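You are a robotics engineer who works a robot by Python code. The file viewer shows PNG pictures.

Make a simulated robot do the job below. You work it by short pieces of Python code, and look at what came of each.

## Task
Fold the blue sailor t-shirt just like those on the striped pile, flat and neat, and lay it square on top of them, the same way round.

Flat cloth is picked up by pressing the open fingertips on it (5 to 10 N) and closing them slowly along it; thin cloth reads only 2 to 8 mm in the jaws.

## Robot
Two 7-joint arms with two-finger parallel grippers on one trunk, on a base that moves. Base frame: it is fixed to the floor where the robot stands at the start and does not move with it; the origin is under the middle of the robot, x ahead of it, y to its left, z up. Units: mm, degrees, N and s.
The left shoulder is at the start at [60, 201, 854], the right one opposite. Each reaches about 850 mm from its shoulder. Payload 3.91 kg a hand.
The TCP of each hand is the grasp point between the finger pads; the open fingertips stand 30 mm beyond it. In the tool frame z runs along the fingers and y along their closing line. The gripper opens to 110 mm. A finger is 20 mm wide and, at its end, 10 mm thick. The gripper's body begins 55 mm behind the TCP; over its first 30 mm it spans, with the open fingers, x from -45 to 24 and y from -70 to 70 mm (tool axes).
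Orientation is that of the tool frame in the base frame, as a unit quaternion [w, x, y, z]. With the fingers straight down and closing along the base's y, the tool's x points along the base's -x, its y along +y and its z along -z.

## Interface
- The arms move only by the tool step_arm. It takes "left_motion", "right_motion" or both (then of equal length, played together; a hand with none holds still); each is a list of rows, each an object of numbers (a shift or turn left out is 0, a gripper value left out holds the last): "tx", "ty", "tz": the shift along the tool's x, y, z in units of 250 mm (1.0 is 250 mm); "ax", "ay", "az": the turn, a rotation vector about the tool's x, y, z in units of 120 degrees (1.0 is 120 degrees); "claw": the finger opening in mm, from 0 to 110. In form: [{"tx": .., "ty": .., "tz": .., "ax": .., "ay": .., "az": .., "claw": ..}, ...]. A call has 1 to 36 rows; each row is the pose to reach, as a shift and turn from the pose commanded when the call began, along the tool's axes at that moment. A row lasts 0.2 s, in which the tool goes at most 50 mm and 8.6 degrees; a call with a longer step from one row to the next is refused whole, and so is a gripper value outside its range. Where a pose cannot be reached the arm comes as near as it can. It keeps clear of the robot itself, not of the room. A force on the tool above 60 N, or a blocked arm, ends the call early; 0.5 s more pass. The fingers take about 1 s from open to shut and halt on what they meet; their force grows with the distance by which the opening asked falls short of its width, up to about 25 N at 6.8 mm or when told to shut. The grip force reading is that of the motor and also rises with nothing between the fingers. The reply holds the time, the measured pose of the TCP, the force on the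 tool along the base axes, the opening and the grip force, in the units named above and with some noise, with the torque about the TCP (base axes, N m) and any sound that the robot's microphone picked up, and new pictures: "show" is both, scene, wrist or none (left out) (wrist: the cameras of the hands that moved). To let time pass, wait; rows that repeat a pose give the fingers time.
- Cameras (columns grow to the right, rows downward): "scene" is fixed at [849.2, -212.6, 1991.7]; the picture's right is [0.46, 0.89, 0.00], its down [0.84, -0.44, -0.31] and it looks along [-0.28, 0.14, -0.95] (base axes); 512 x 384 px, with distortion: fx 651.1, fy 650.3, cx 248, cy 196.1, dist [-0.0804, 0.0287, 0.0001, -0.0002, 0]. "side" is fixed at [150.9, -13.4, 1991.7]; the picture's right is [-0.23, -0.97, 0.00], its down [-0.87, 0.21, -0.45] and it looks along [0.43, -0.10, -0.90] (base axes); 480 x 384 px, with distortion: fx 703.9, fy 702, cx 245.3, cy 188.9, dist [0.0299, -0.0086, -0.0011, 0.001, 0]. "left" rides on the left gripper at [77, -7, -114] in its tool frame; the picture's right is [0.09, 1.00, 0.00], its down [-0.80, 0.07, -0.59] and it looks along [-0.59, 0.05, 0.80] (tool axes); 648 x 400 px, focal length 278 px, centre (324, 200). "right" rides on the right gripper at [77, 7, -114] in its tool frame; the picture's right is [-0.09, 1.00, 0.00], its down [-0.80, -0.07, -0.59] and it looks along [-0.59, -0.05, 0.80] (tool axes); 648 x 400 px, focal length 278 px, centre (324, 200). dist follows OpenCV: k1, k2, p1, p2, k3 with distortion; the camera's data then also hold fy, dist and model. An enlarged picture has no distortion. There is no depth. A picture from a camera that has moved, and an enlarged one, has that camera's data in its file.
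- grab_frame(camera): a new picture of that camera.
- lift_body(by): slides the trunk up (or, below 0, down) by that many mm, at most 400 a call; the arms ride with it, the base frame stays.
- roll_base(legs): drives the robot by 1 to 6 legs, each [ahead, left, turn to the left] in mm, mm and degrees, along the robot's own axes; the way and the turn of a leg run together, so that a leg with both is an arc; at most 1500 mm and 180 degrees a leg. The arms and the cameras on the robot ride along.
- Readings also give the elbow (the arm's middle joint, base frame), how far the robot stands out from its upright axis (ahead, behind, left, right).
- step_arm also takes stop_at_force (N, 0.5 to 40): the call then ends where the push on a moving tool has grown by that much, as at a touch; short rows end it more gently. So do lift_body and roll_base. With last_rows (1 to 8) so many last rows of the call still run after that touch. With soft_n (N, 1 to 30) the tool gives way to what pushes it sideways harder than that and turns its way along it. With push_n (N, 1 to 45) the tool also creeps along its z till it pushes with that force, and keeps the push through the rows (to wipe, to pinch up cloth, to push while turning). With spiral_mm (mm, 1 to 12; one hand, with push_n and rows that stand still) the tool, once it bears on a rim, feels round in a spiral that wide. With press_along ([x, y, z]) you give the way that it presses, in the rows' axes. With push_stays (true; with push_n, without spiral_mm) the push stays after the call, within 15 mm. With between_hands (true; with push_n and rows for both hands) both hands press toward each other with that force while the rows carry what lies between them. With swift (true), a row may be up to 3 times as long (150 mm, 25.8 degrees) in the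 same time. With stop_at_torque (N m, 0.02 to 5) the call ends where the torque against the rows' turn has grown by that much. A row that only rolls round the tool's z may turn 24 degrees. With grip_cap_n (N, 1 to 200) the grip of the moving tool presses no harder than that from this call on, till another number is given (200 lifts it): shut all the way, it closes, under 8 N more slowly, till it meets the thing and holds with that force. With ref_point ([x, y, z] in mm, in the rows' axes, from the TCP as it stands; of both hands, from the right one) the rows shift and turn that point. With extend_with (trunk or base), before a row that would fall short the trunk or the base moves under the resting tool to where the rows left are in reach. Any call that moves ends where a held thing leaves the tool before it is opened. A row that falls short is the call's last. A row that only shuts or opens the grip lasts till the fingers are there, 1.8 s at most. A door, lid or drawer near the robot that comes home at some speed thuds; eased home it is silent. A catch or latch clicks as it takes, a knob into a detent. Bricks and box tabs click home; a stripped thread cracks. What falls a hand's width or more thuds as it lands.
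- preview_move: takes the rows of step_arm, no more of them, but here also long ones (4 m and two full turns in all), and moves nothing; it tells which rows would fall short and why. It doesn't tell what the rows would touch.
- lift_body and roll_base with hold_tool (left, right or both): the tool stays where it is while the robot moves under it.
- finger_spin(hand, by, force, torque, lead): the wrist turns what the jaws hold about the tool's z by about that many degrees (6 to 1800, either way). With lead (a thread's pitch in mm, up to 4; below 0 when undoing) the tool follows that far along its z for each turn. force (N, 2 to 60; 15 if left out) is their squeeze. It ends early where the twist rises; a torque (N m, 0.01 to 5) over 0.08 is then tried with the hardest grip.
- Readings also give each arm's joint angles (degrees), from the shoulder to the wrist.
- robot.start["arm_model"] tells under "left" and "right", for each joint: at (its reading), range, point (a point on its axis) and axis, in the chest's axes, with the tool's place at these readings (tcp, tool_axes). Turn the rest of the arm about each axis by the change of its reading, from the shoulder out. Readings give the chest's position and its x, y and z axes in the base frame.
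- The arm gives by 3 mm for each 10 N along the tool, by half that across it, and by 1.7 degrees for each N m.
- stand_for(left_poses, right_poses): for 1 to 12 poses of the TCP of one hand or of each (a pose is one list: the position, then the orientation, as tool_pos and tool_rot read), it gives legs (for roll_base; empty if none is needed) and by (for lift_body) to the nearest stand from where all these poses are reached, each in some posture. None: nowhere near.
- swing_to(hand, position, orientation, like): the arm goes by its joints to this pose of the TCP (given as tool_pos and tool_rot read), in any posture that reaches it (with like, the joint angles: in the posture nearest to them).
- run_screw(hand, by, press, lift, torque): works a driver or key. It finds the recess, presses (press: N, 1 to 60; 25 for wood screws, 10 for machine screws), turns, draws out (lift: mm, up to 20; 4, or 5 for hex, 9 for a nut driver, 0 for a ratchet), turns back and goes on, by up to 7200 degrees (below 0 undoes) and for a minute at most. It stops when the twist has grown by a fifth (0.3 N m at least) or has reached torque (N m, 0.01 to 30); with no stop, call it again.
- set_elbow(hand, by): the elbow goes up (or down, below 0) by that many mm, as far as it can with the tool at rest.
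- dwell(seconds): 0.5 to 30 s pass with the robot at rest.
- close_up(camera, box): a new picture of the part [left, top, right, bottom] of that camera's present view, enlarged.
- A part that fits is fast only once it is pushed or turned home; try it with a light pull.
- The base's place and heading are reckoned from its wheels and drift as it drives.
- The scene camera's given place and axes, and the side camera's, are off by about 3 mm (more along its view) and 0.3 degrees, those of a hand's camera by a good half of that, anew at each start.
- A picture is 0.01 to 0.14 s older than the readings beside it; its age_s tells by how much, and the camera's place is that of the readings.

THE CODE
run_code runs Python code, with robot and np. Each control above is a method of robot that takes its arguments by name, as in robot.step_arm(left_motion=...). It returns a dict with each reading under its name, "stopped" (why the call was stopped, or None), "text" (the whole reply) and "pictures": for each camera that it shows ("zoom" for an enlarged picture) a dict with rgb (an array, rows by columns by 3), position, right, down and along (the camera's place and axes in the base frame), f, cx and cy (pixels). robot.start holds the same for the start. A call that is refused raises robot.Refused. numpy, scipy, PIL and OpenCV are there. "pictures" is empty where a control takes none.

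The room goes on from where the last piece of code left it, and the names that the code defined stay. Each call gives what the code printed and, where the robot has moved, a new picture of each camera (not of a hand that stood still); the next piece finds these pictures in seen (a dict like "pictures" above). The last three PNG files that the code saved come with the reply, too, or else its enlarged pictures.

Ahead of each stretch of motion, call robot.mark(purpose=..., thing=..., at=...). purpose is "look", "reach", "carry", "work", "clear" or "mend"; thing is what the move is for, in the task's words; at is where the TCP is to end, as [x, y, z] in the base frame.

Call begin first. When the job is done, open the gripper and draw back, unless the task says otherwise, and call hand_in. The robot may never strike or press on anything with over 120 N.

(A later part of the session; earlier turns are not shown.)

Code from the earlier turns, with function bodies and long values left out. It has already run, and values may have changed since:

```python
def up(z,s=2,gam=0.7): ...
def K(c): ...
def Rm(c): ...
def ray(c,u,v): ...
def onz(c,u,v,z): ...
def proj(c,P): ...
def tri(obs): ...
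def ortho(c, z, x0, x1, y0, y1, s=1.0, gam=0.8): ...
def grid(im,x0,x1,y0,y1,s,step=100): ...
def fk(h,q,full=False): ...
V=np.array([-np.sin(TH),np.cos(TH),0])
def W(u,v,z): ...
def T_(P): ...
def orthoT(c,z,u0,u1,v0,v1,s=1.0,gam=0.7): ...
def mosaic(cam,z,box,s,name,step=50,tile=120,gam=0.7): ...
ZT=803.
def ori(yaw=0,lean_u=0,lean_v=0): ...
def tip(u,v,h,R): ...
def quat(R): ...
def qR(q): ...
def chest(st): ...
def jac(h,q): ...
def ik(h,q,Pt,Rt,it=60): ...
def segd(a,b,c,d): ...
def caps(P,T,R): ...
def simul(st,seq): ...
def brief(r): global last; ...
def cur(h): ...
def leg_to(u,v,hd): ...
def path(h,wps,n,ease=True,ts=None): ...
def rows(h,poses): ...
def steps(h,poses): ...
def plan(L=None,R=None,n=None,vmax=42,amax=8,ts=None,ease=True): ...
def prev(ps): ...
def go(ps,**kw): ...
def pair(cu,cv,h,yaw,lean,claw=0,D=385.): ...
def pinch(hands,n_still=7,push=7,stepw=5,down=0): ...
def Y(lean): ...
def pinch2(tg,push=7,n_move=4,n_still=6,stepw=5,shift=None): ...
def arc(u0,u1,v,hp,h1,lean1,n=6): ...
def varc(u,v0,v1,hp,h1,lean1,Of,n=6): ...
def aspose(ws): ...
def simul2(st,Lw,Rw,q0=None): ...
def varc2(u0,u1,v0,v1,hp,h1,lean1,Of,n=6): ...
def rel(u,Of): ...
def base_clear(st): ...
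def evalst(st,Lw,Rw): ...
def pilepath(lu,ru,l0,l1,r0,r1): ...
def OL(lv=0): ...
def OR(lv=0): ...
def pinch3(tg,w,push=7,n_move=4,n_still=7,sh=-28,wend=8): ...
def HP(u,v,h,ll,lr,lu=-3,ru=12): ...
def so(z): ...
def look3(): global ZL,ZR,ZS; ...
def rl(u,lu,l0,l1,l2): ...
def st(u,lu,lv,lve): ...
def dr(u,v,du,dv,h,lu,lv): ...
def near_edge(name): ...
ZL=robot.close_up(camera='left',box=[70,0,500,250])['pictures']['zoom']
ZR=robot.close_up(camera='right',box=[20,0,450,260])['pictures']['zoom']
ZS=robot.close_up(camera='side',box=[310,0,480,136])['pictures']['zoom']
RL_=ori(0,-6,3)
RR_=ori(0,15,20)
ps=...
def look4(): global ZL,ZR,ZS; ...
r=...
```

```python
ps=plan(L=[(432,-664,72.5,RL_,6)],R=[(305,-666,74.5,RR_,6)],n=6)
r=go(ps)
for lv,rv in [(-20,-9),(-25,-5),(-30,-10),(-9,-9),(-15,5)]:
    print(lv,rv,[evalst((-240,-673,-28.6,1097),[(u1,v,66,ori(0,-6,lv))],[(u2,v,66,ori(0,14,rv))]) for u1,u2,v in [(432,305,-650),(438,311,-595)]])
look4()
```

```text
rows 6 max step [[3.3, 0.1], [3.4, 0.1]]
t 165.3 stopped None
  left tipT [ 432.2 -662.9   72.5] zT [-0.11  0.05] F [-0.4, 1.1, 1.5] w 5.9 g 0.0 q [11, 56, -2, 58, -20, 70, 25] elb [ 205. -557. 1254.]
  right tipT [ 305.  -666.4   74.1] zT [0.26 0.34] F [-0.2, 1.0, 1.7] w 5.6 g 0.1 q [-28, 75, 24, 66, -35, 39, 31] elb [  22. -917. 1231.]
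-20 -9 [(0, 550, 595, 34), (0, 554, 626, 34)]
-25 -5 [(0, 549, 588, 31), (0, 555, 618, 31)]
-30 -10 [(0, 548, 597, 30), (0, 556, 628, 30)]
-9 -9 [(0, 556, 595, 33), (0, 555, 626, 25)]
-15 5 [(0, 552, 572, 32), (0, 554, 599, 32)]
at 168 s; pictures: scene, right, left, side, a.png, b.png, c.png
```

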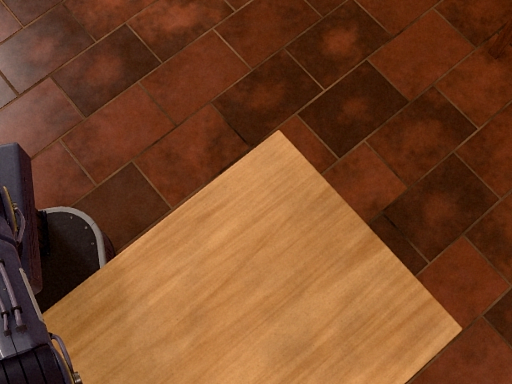

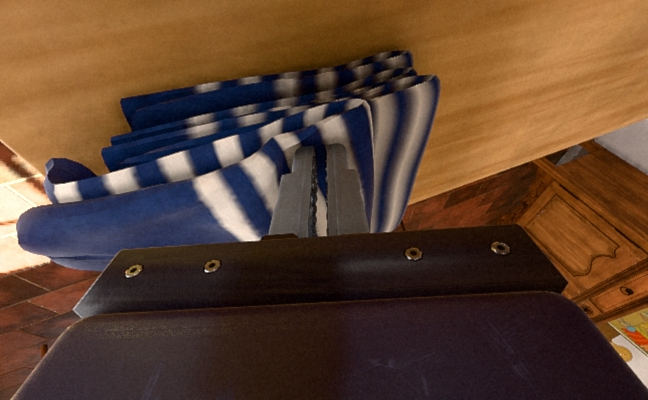

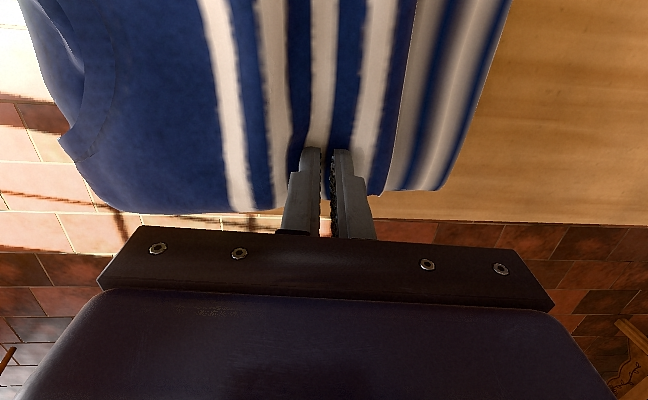

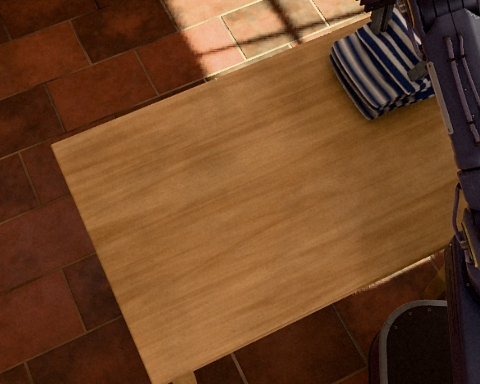

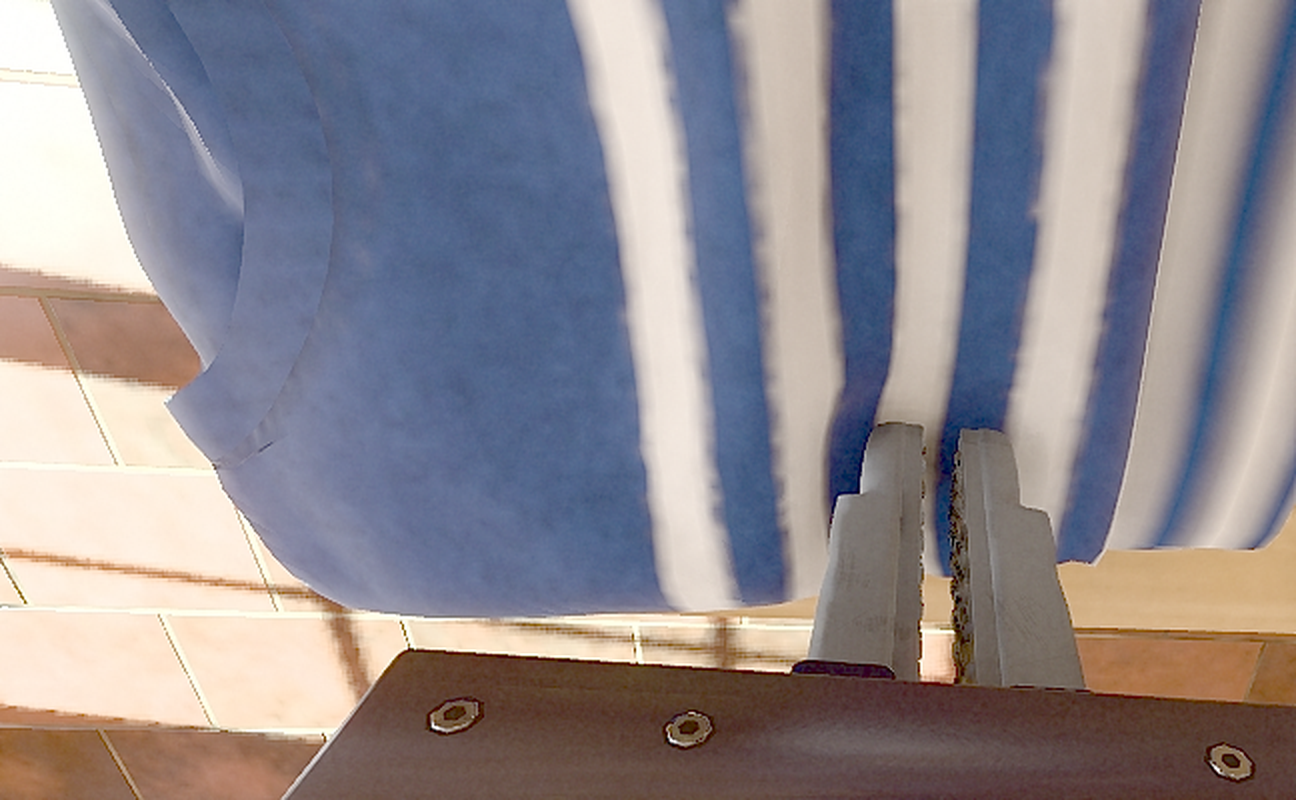

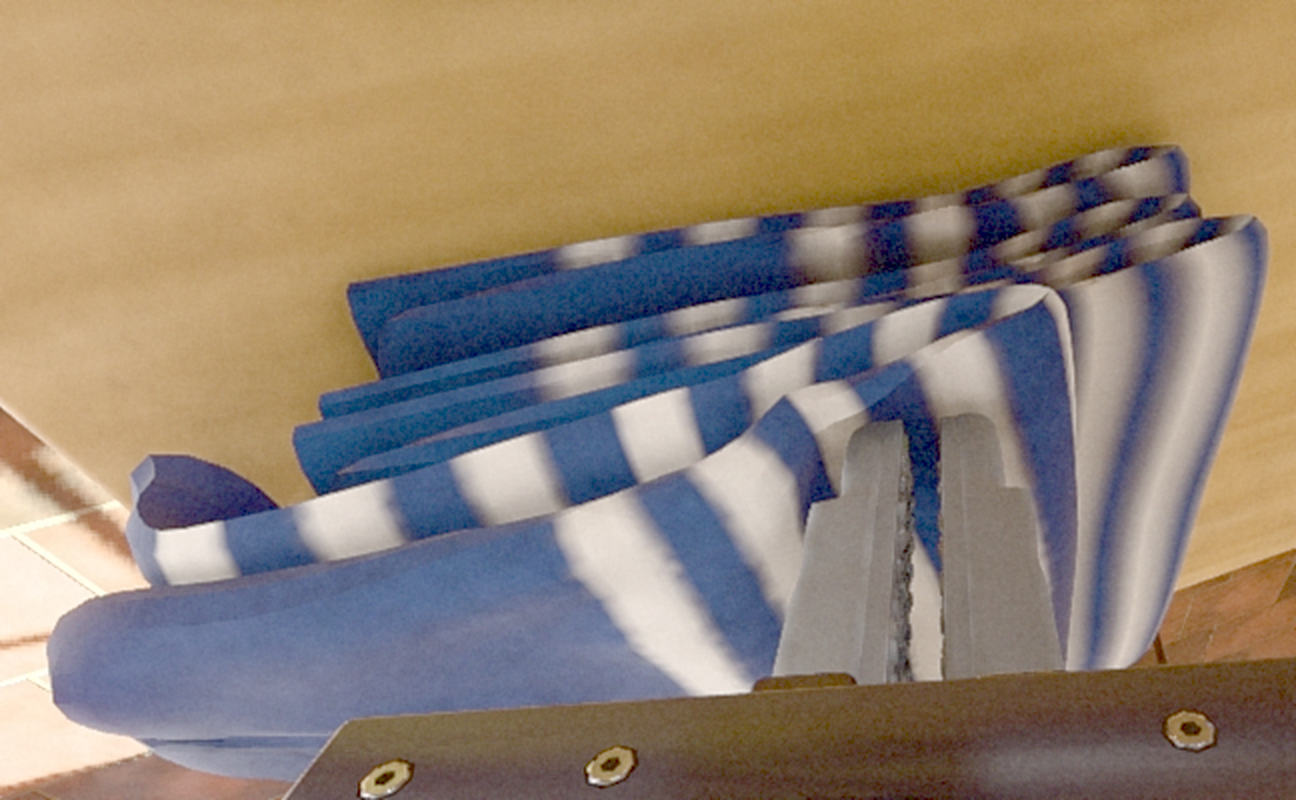

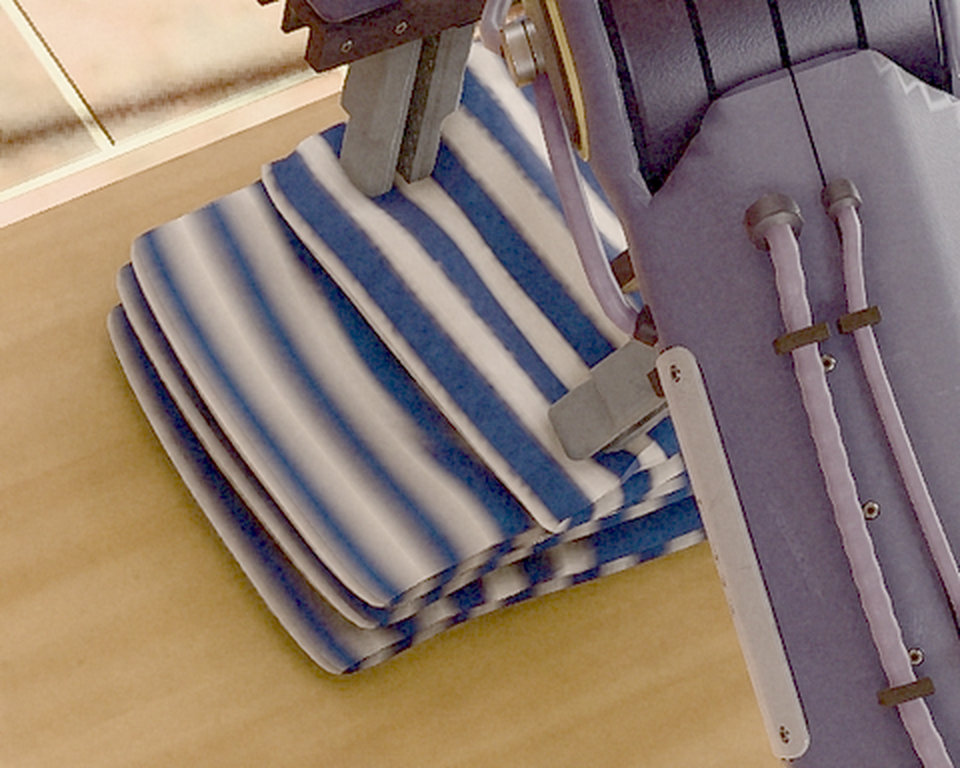

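```python
PL=ori(0,-6,-10); PR=ori(0,13,-8)
ps=plan(L=[(432,-662,92,ori(0,-6,1),10),(433,-650,108,ori(0,-6,-6),30),(434,-640,104,PL,40)],R=[(305,-666,92,ori(0,15,16),10),(306,-656,108,ori(0,14,2),30),(308,-646,104,PR,40)],ts=[0,.3,.7,1],n=10)
r=prev(ps)
if 'every row' in r['text']:
    r=go(ps); look4()
```

```text
rows 10 max step [[8.1, 2.5], [8.8, 5.0]]
every row is in reach
t 171.3 stopped None
  left tipT [ 434.  -640.8  103.5] zT [-0.1  -0.18] F [-0.1, -0.2, 0.4] w 38.4 g 0.0 q [21, 49, 4, 63, -12, 66, 16] elb [ 193. -500. 1276.]
  right tipT [ 308.6 -646.4  104.1] zT [ 0.22 -0.14] F [0.0, -0.5, -0.2] w 39.1 g 0.0 q [-50, 82, 12, 44, -40, 67, 41] elb [  11. -787. 1228.]
at 171 s; pictures: scene, right, left, side, a.png, b.png, c.png
```

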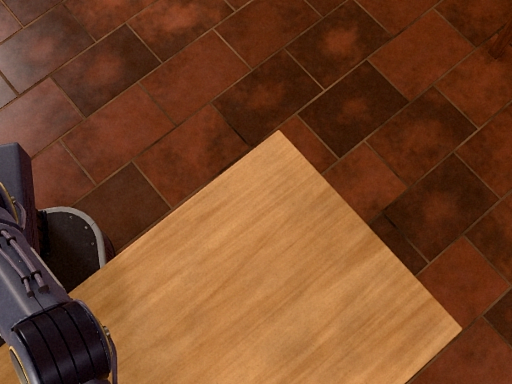

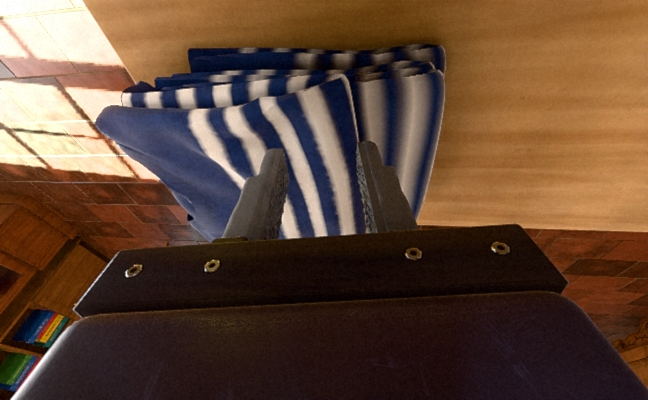

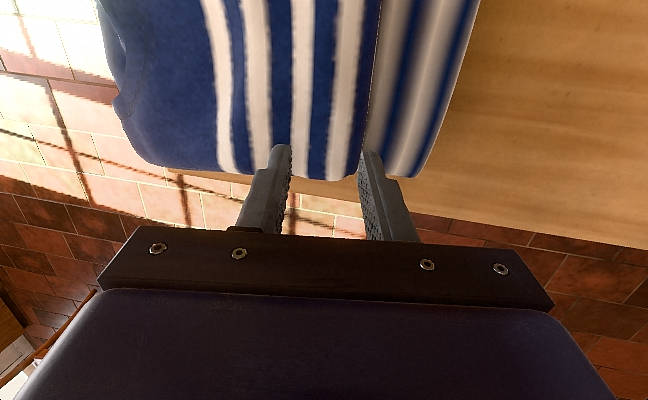

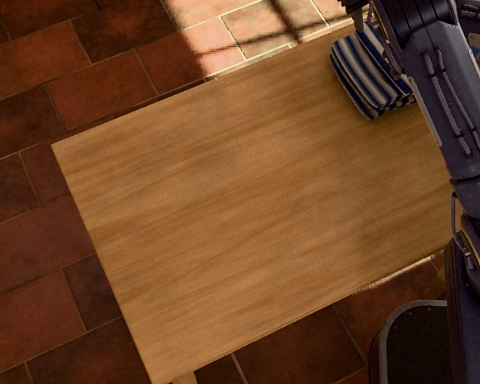

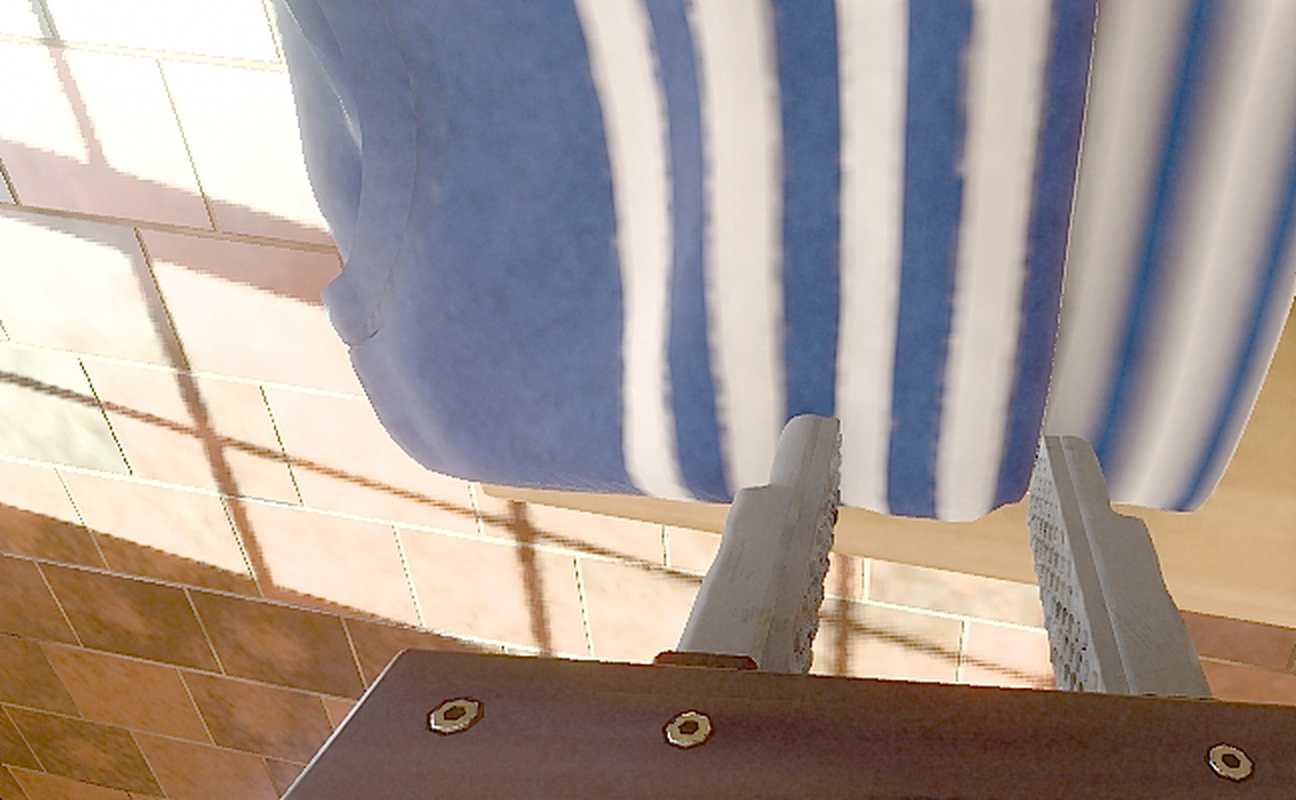

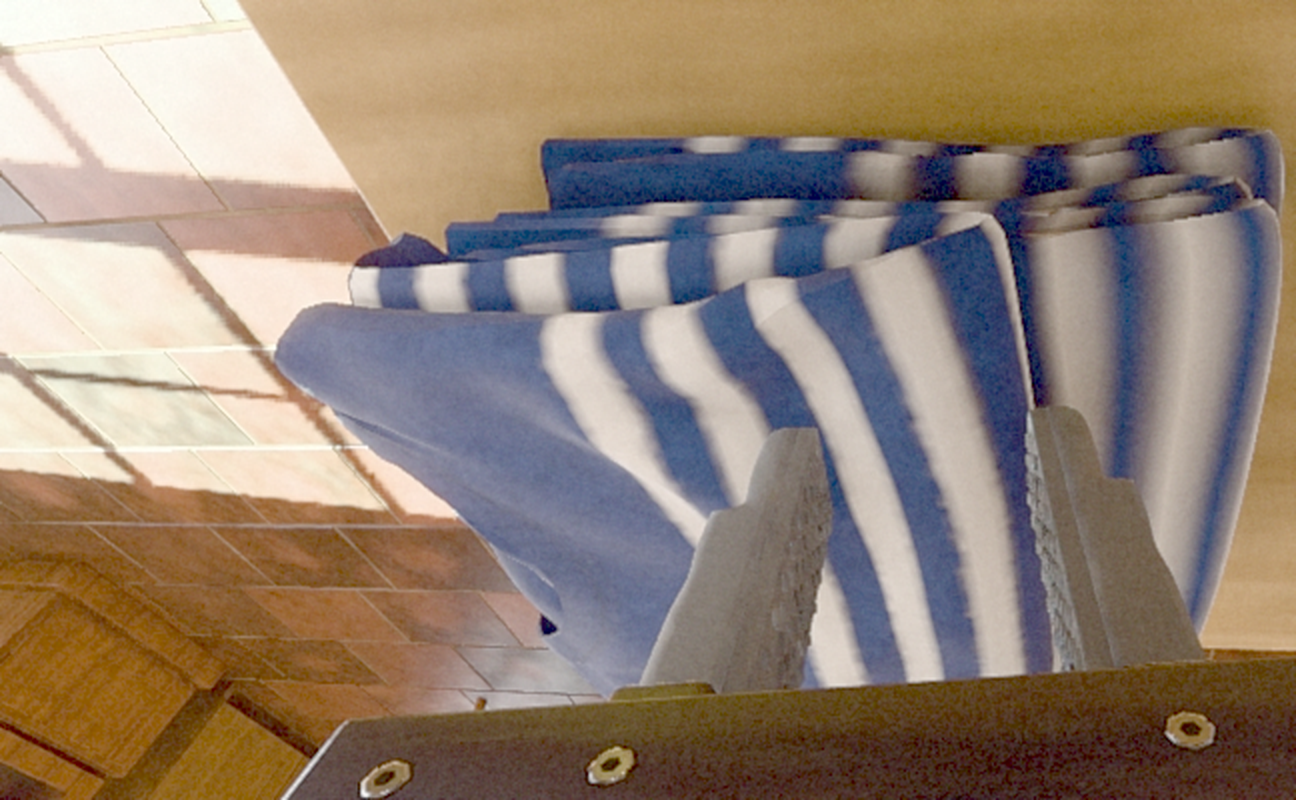

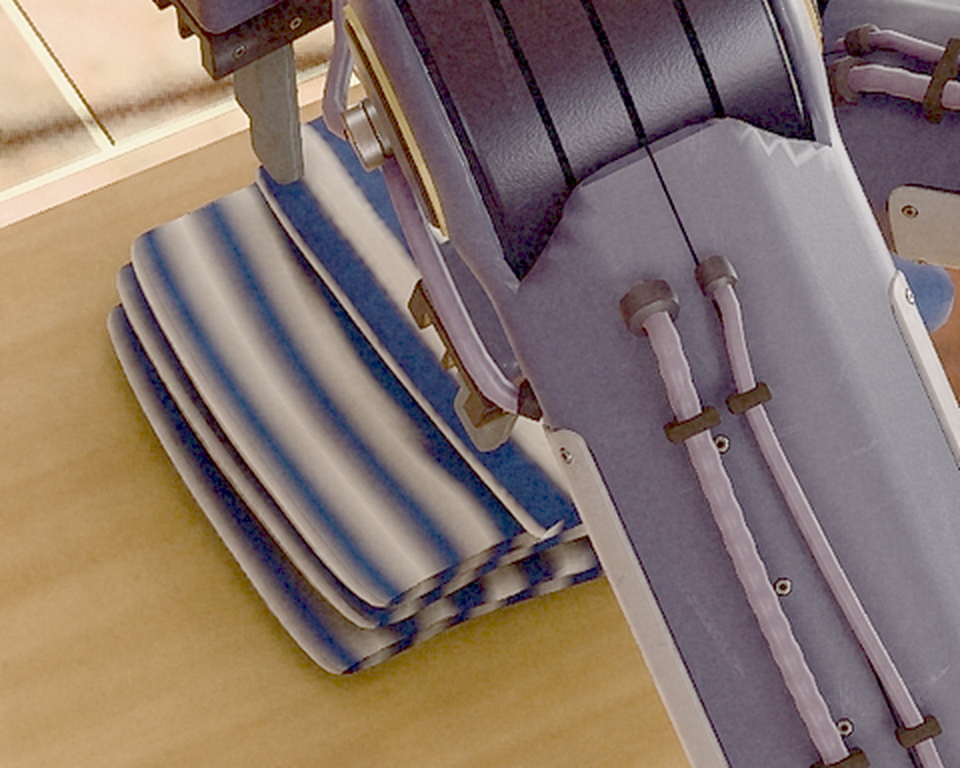

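```python
for n_,obs in [('far fold',[(ZL,1022,500),(so(ZS),262,168)]),('near fold',[(ZR,990,214),(so(ZS),546,538)])]:
    P,e=tri([(c,a/2,b/2) for c,a,b in obs]); print(n_,(T_(P)-[0,0,ZT]).round(1),e)
for n_,c,p,h in [('apex L1',ZL,(1050,380),68),('apex L2',ZL,(1075,190),68),('apex L3',ZL,(1097,10),68),('apex R1',ZR,(1015,290),66),('apex R2',ZR,(1033,400),66),('near stripe1',ZR,(547,315),75),('far stripe1',ZL,(640,492),86),('low a',ZR,(712,236),61)]:
    print(n_,[T_(onz(c,p[0]/2,p[1]/2,ZT+hh))[:2].round() for hh in (h-6,h,h+6)])
```

```text
far fold [ 452.9 -623.5   75. ] [array([-0.3, -2.2]), array([-1. , -1.2])]
near fold [ 277.5 -635.5   68.4] [array([0. , 0.7]), array([0.2, 0.4])]
apex L1 [array([ 428., -621.]), array([ 426., -621.]), array([ 424., -622.])]
apex L2 [array([ 387., -623.]), array([ 386., -623.]), array([ 386., -623.])]
apex L3 [array([ 355., -625.]), array([ 356., -625.]), array([ 356., -625.])]
apex R1 [array([ 299., -632.]), array([ 295., -631.]), array([ 292., -631.])]
apex R2 [array([ 329., -628.]), array([ 324., -627.]), array([ 320., -627.])]
near stripe1 [array([ 296., -741.]), array([ 293., -736.]), array([ 289., -732.])]
far stripe1 [array([ 467., -720.]), array([ 463., -716.]), array([ 460., -713.])]
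low a [array([ 286., -701.]), array([ 283., -698.]), array([ 280., -695.])]
at 171 s; pictures: none, as the robot has not moved
```

```python
ps=plan(L=[(434,-634,82,PL,40),(434,-633.5,67,PL,40)],R=[(309,-642,83,PR,40),(309,-641.5,68.5,PR,40)],ts=[0,.55,1],n=8)
r=go(ps,stop_at_force=5)
ps={}
for h in ('left','right'):
    P,R=cur(h); ws=[35,30,25,20,15,0]
    ps[h]=[(P-V*14*min(1,(40-x)/28),R,x) for x in ws]; ps[h]+=[ps[h][-1]]*2
if r['stopped'] is None or True:
    r=go(ps)
    ZL=robot.close_up(camera='left',box=[200,30,450,230])['pictures']['zoom']; up(ZL,2,0.45).save('a.png')
    ZR=robot.close_up(camera='right',box=[200,60,450,230])['pictures']['zoom']; up(ZR,2,0.45).save('b.png')
    ZS=robot.close_up(camera='side',box=[310,0,480,136])['pictures']['zoom']; up(ZS,2,0.45).save('c.png')
```

```text
rows 8 max step [[6.5, 0.1], [6.1, 0.1]]
t 173.6 stopped None
  left tipT [ 433.5 -633.    67.6] zT [-0.11 -0.17] F [0.2, -0.4, 1.8] w 38.8 g 0.5 q [22, 52, 4, 64, -12, 63, 14] elb [ 202. -499. 1259.]
  right tipT [ 308.3 -640.9   68.3] zT [ 0.23 -0.14] F [-0.1, 0.6, 1.2] w 39.1 g 0.2 q [-50, 85, 11, 44, -40, 64, 42] elb [  16. -781. 1211.]
t 175.3 stopped None
  left tipT [ 433.5 -646.4   68.2] zT [-0.1  -0.17] F [-0.4, 1.7, 3.5] w 8.4 g 11.0 q [21, 52, 4, 63, -12, 63, 16] elb [ 204. -506. 1258.]
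  right tipT [ 308.8 -653.7   69.5] zT [ 0.23 -0.13] F [-0.2, 2.2, 2.3] w 8.4 g 9.7 q [-48, 84, 10, 46, -40, 62, 42] elb [  16. -790. 1217.]
at 175 s; pictures: scene, right, left, side, a.png, b.png, c.png
```

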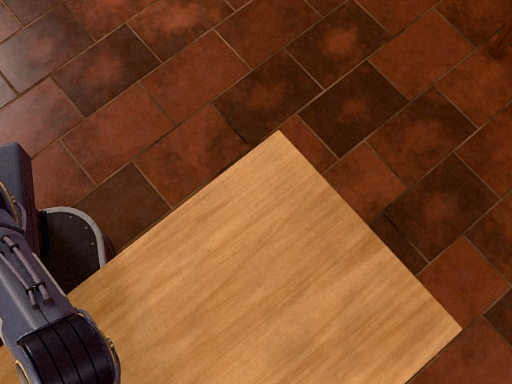

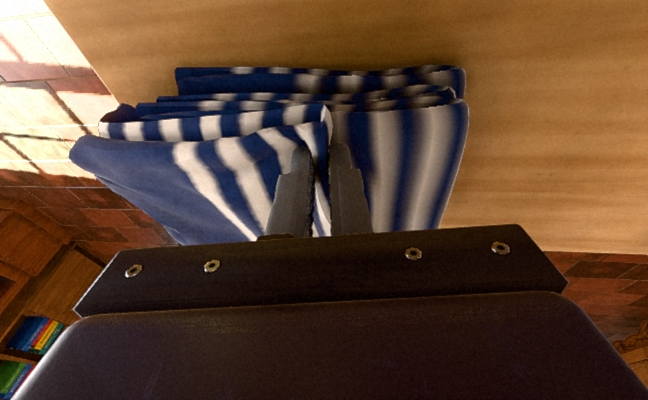

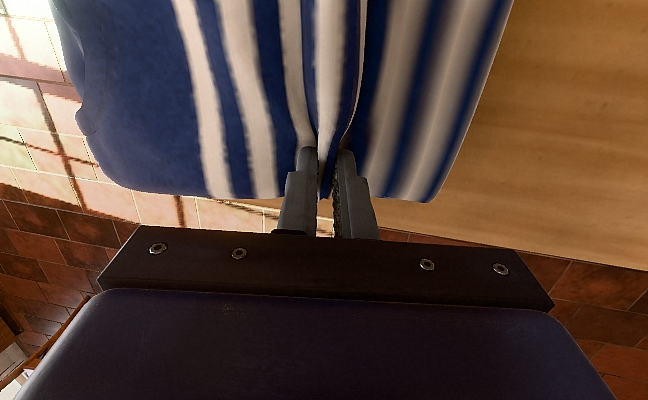

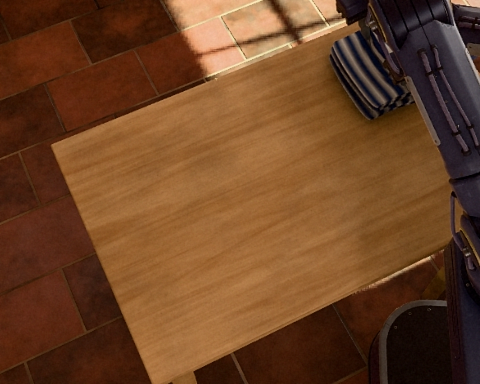

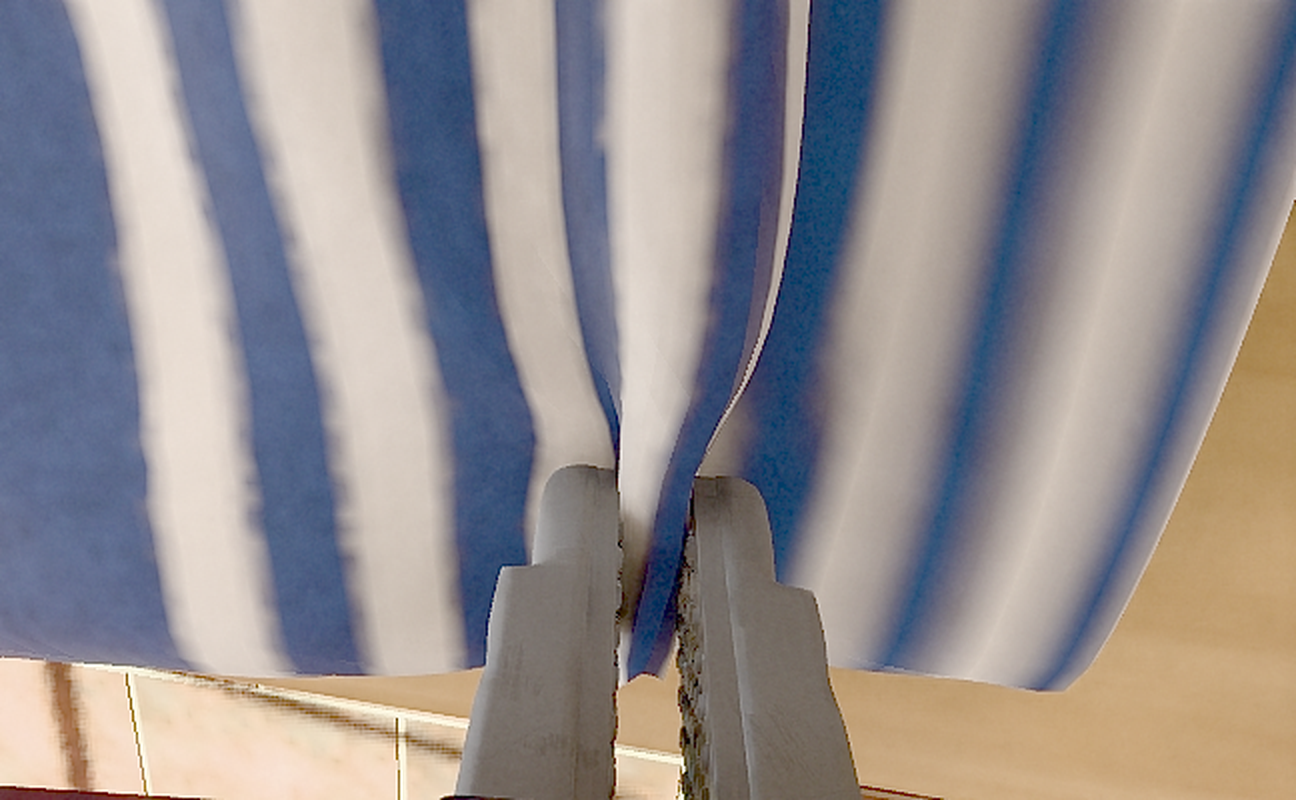

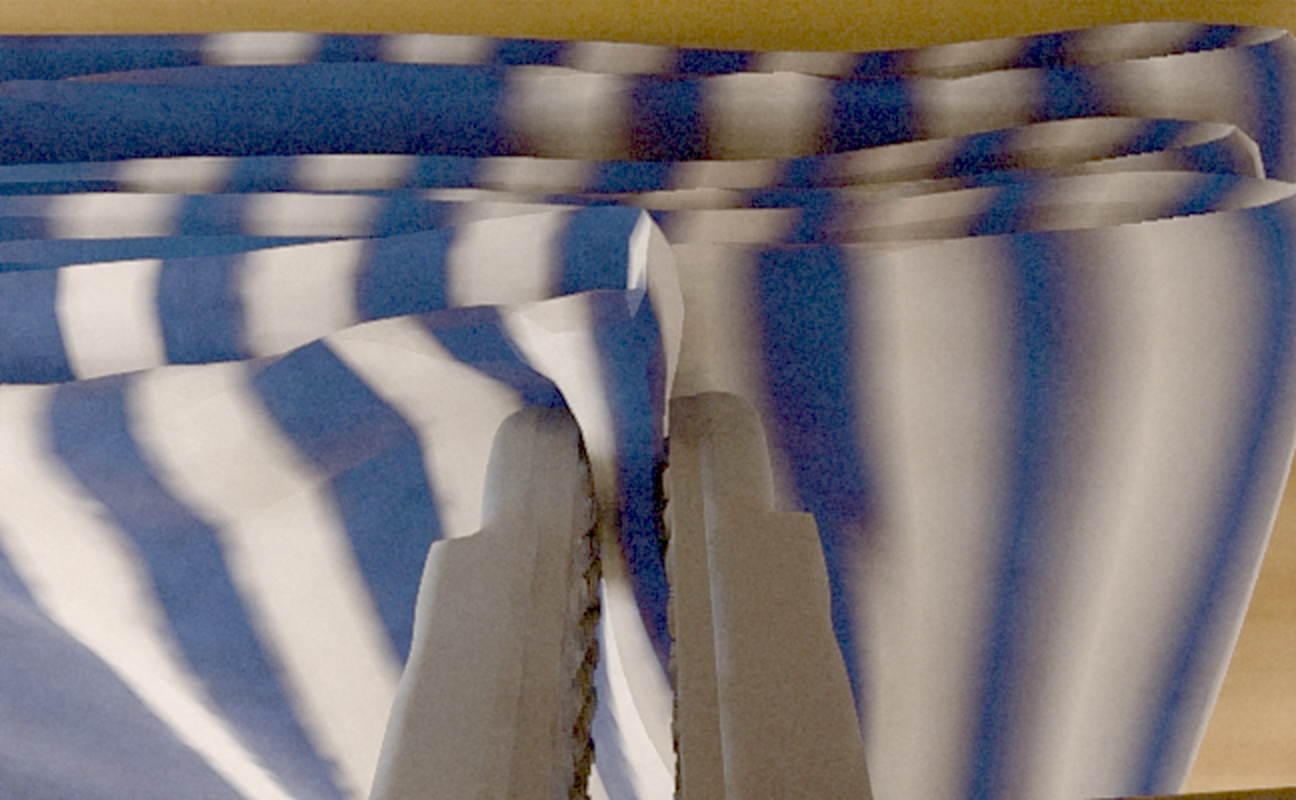

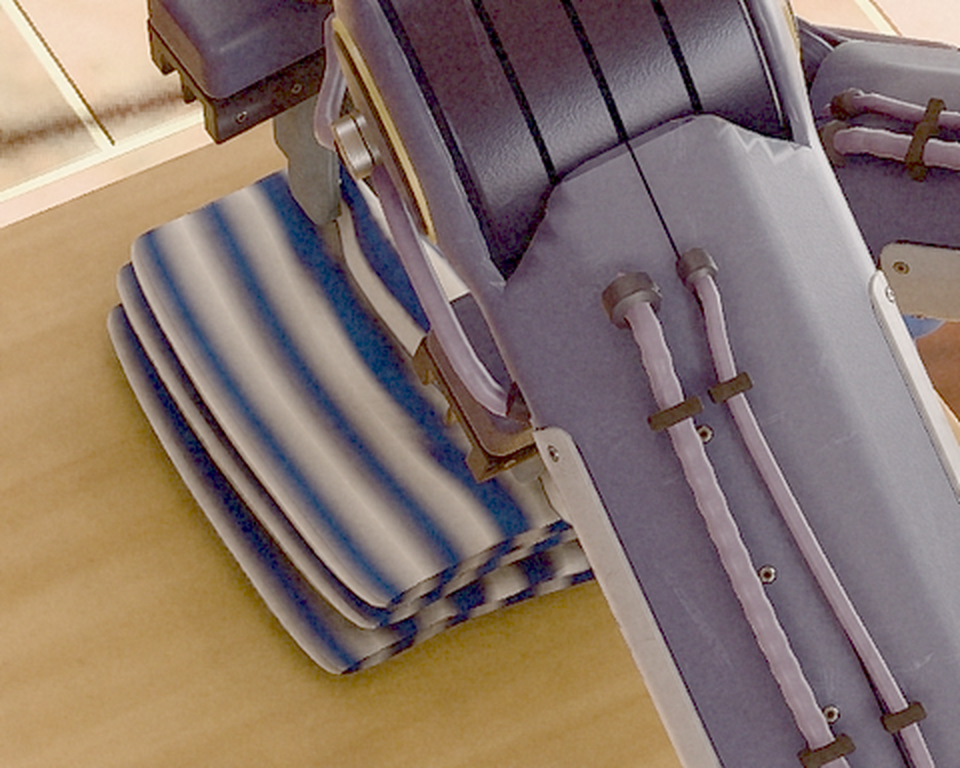

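```python
ps=plan(L=[(434,-643,74,PL,0),(441,-598,75,PL,0),(442,-593.5,72,PL,0)],R=[(309.5,-650,75,PR,0),(316.5,-599,76,PR,0),(317.5,-594,73,PR,0)],ts=[0,.15,.85,1],n=14)
r=prev(ps)
if 'every row' in r['text']:
    r=go(ps); look4()
```

```text
rows 14 max step [[7.1, 0.1], [8.1, 0.2]]
every row is in reach
t 178.3 stopped None
  left tipT [ 442.  -594.9   71.2] zT [-0.11 -0.17] F [-0.3, -0.5, 0.9] w 8.4 g 11.2 q [26, 51, 4, 62, -12, 65, 10] elb [ 201. -481. 1258.]
  right tipT [ 317.5 -595.6   71.8] zT [ 0.22 -0.14] F [0.4, -0.9, 0.6] w 8.1 g 8.4 q [-54, 94, 12, 26, -38, 72, 39] elb [  13. -740. 1169.]
at 181 s; pictures: scene, right, left, side, a.png, b.png, c.png
```

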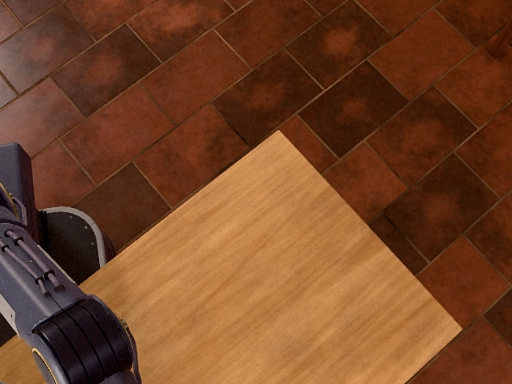

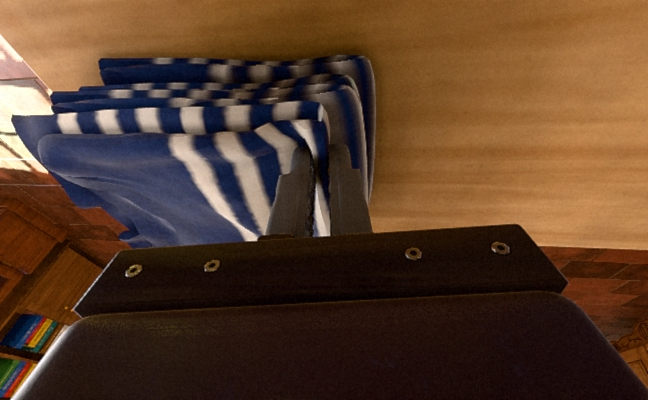

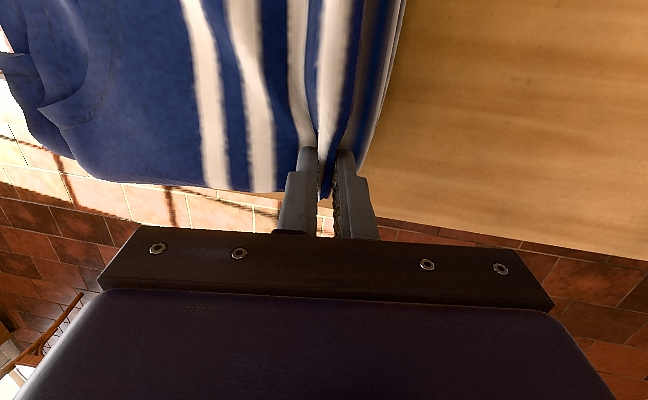

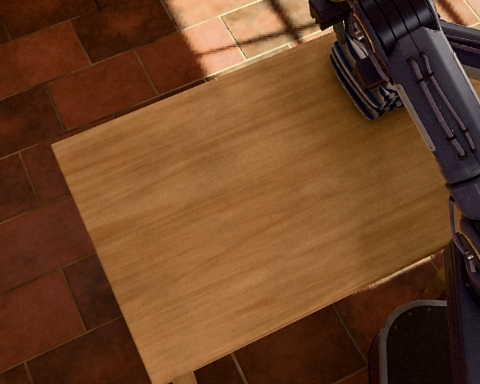

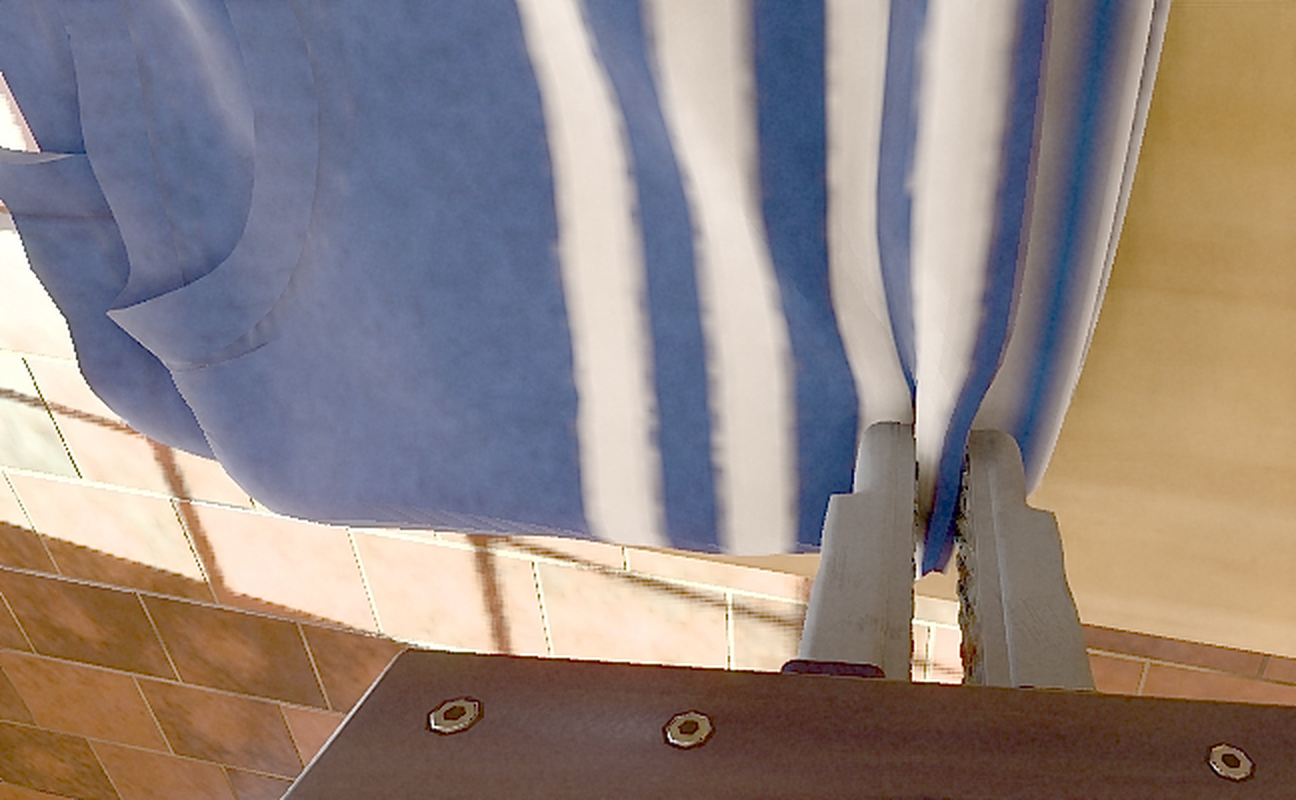

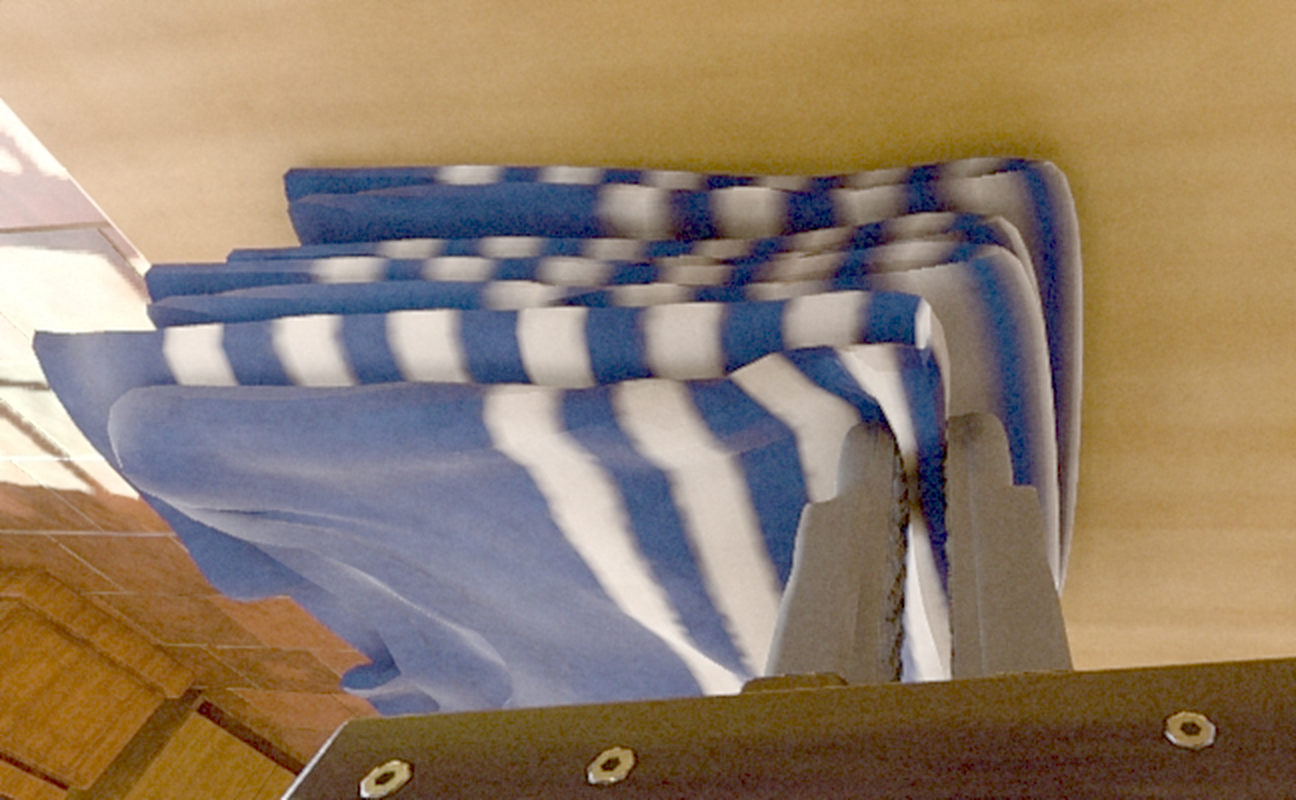

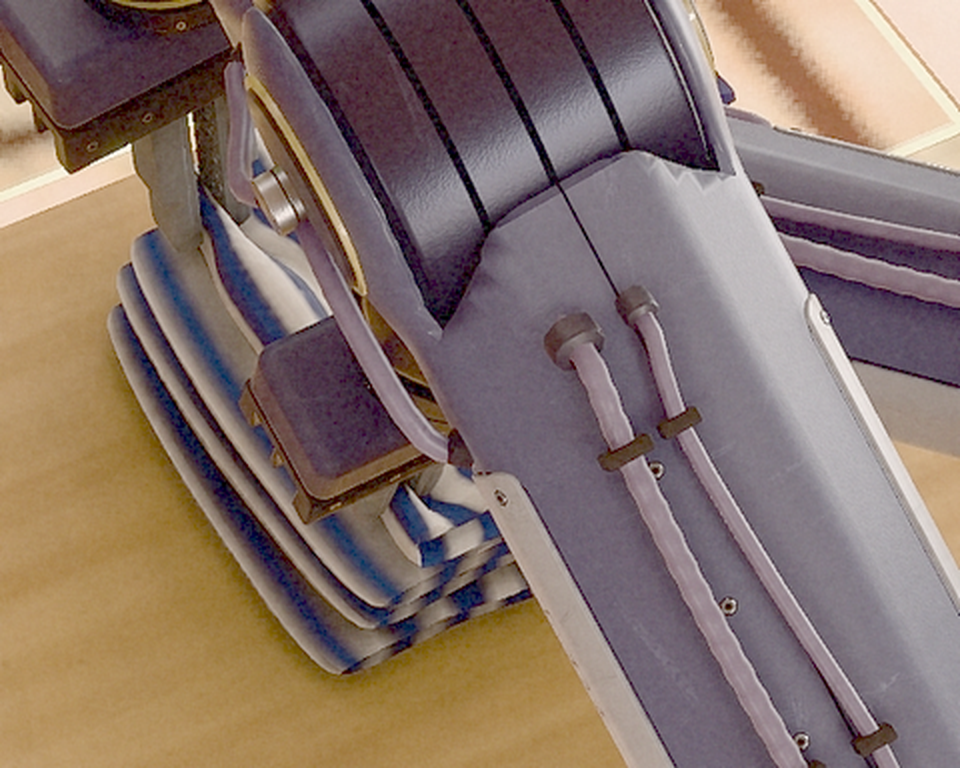

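```python
def pts(L):
    for n_,c,p,h in L: print(n_,[T_(onz(c,p[0]/2,p[1]/2,ZT+hh))[:2].round().tolist() for hh in (h-6,h,h+6)])
pts([('near hem corner',ZR,(35,333),57),('pile hem corner',ZR,(148,266),40),('last stripe',ZR,(164,329),61),('low a',ZR,(642,306),61),('near stripe1',ZR,(485,392),75),('near shoulder',ZR,(125,392),74),('near fold',ZR,(920,296),64),('far stripe1',ZL,(592,538),84),('far tip',ZL,(107,313),78),('far hem',ZL,(90,390),62),('far shoulder',ZL,(290,517),76),('far hem side',ZL,(212,456),62)])
```

```text
near hem corner [[297.0, -813.0], [294.0, -803.0], [290.0, -793.0]]
pile hem corner [[291.0, -789.0], [288.0, -781.0], [285.0, -772.0]]
last stripe [[295.0, -771.0], [291.0, -762.0], [288.0, -753.0]]
low a [[293.0, -654.0], [289.0, -650.0], [285.0, -646.0]]
near stripe1 [[303.0, -687.0], [298.0, -682.0], [294.0, -676.0]]
near shoulder [[302.0, -777.0], [298.0, -767.0], [294.0, -757.0]]
near fold [[290.0, -596.0], [287.0, -595.0], [283.0, -594.0]]
far stripe1 [[471.0, -669.0], [468.0, -666.0], [464.0, -662.0]]
far tip [[439.0, -782.0], [437.0, -774.0], [434.0, -766.0]]
far hem [[467.0, -819.0], [464.0, -810.0], [461.0, -802.0]]
far shoulder [[485.0, -755.0], [481.0, -748.0], [477.0, -741.0]]
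far hem side [[480.0, -789.0], [477.0, -781.0], [473.0, -774.0]]
at 181 s; pictures: none, as the robot has not moved
```

```python
ps=plan(L=[(440,-575,72,ori(0,-6,-10),0)],R=[(315.5,-574,73,ori(0,13,0),0)],n=7)
r=prev(ps)
if 'every row' in r['text']:
    r=go(ps)
    ps=plan(L=[(440,-567,74,ori(0,-6,-10),26),(440,-565,76,ori(0,-6,-10),28),(440,-556,90,ori(0,-6,-8),28),(441,-575,122,ori(0,-6,-3),18),(443,-650,128,ori(0,-6,3),8)],
            R=[(315.5,-566,75,ori(0,13,3),26),(315.5,-564,77,ori(0,13,5),28),(315.5,-555,91,ori(0,13,12),28),(316,-575,122,ori(0,14,18),18),(318,-650,128,ori(0,15,20),8)],ts=[0,.18,.3,.48,.68,1],n=18,ease=False)
    r=prev(ps)
    if 'every row' in r['text']:
        r=go(ps); look4()
```

```text
rows 7 max step [[3.6, 0.0], [3.2, 1.4]]
every row is in reach
t 183.0 stopped None
  left tipT [ 440.4 -574.8   71.5] zT [-0.11 -0.18] F [-0.4, -0.5, 1.1] w 8.4 g 11.3 q [28, 50, 4, 63, -11, 64, 8] elb [ 198. -470. 1260.]
  right tipT [ 315.8 -573.6   72.7] zT [ 0.23 -0.  ] F [0.1, -0.8, 0.3] w 7.8 g 8.0 q [-53, 92, 15, 31, -36, 66, 39] elb [  16. -753. 1180.]
rows 18 max step [[17.6, 1.6], [17.0, 2.4]]
every row is in reach
t 187.3 stopped None
  left tipT [ 442.6 -649.8  127.6] zT [-0.1   0.05] F [-0.3, -0.4, 0.3] w 7.4 g 0.0 q [11, 52, -1, 55, -21, 76, 23] elb [ 194. -546. 1274.]
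  right tipT [ 317.6 -650.1  128.1] zT [0.25 0.34] F [-0.1, -0.2, -0.5] w 7.8 g 0.0 q [-32, 73, 25, 59, -31, 48, 30] elb [  15. -900. 1248.]
at 187 s; pictures: scene, right, left, side, a.png, b.png, c.png
```

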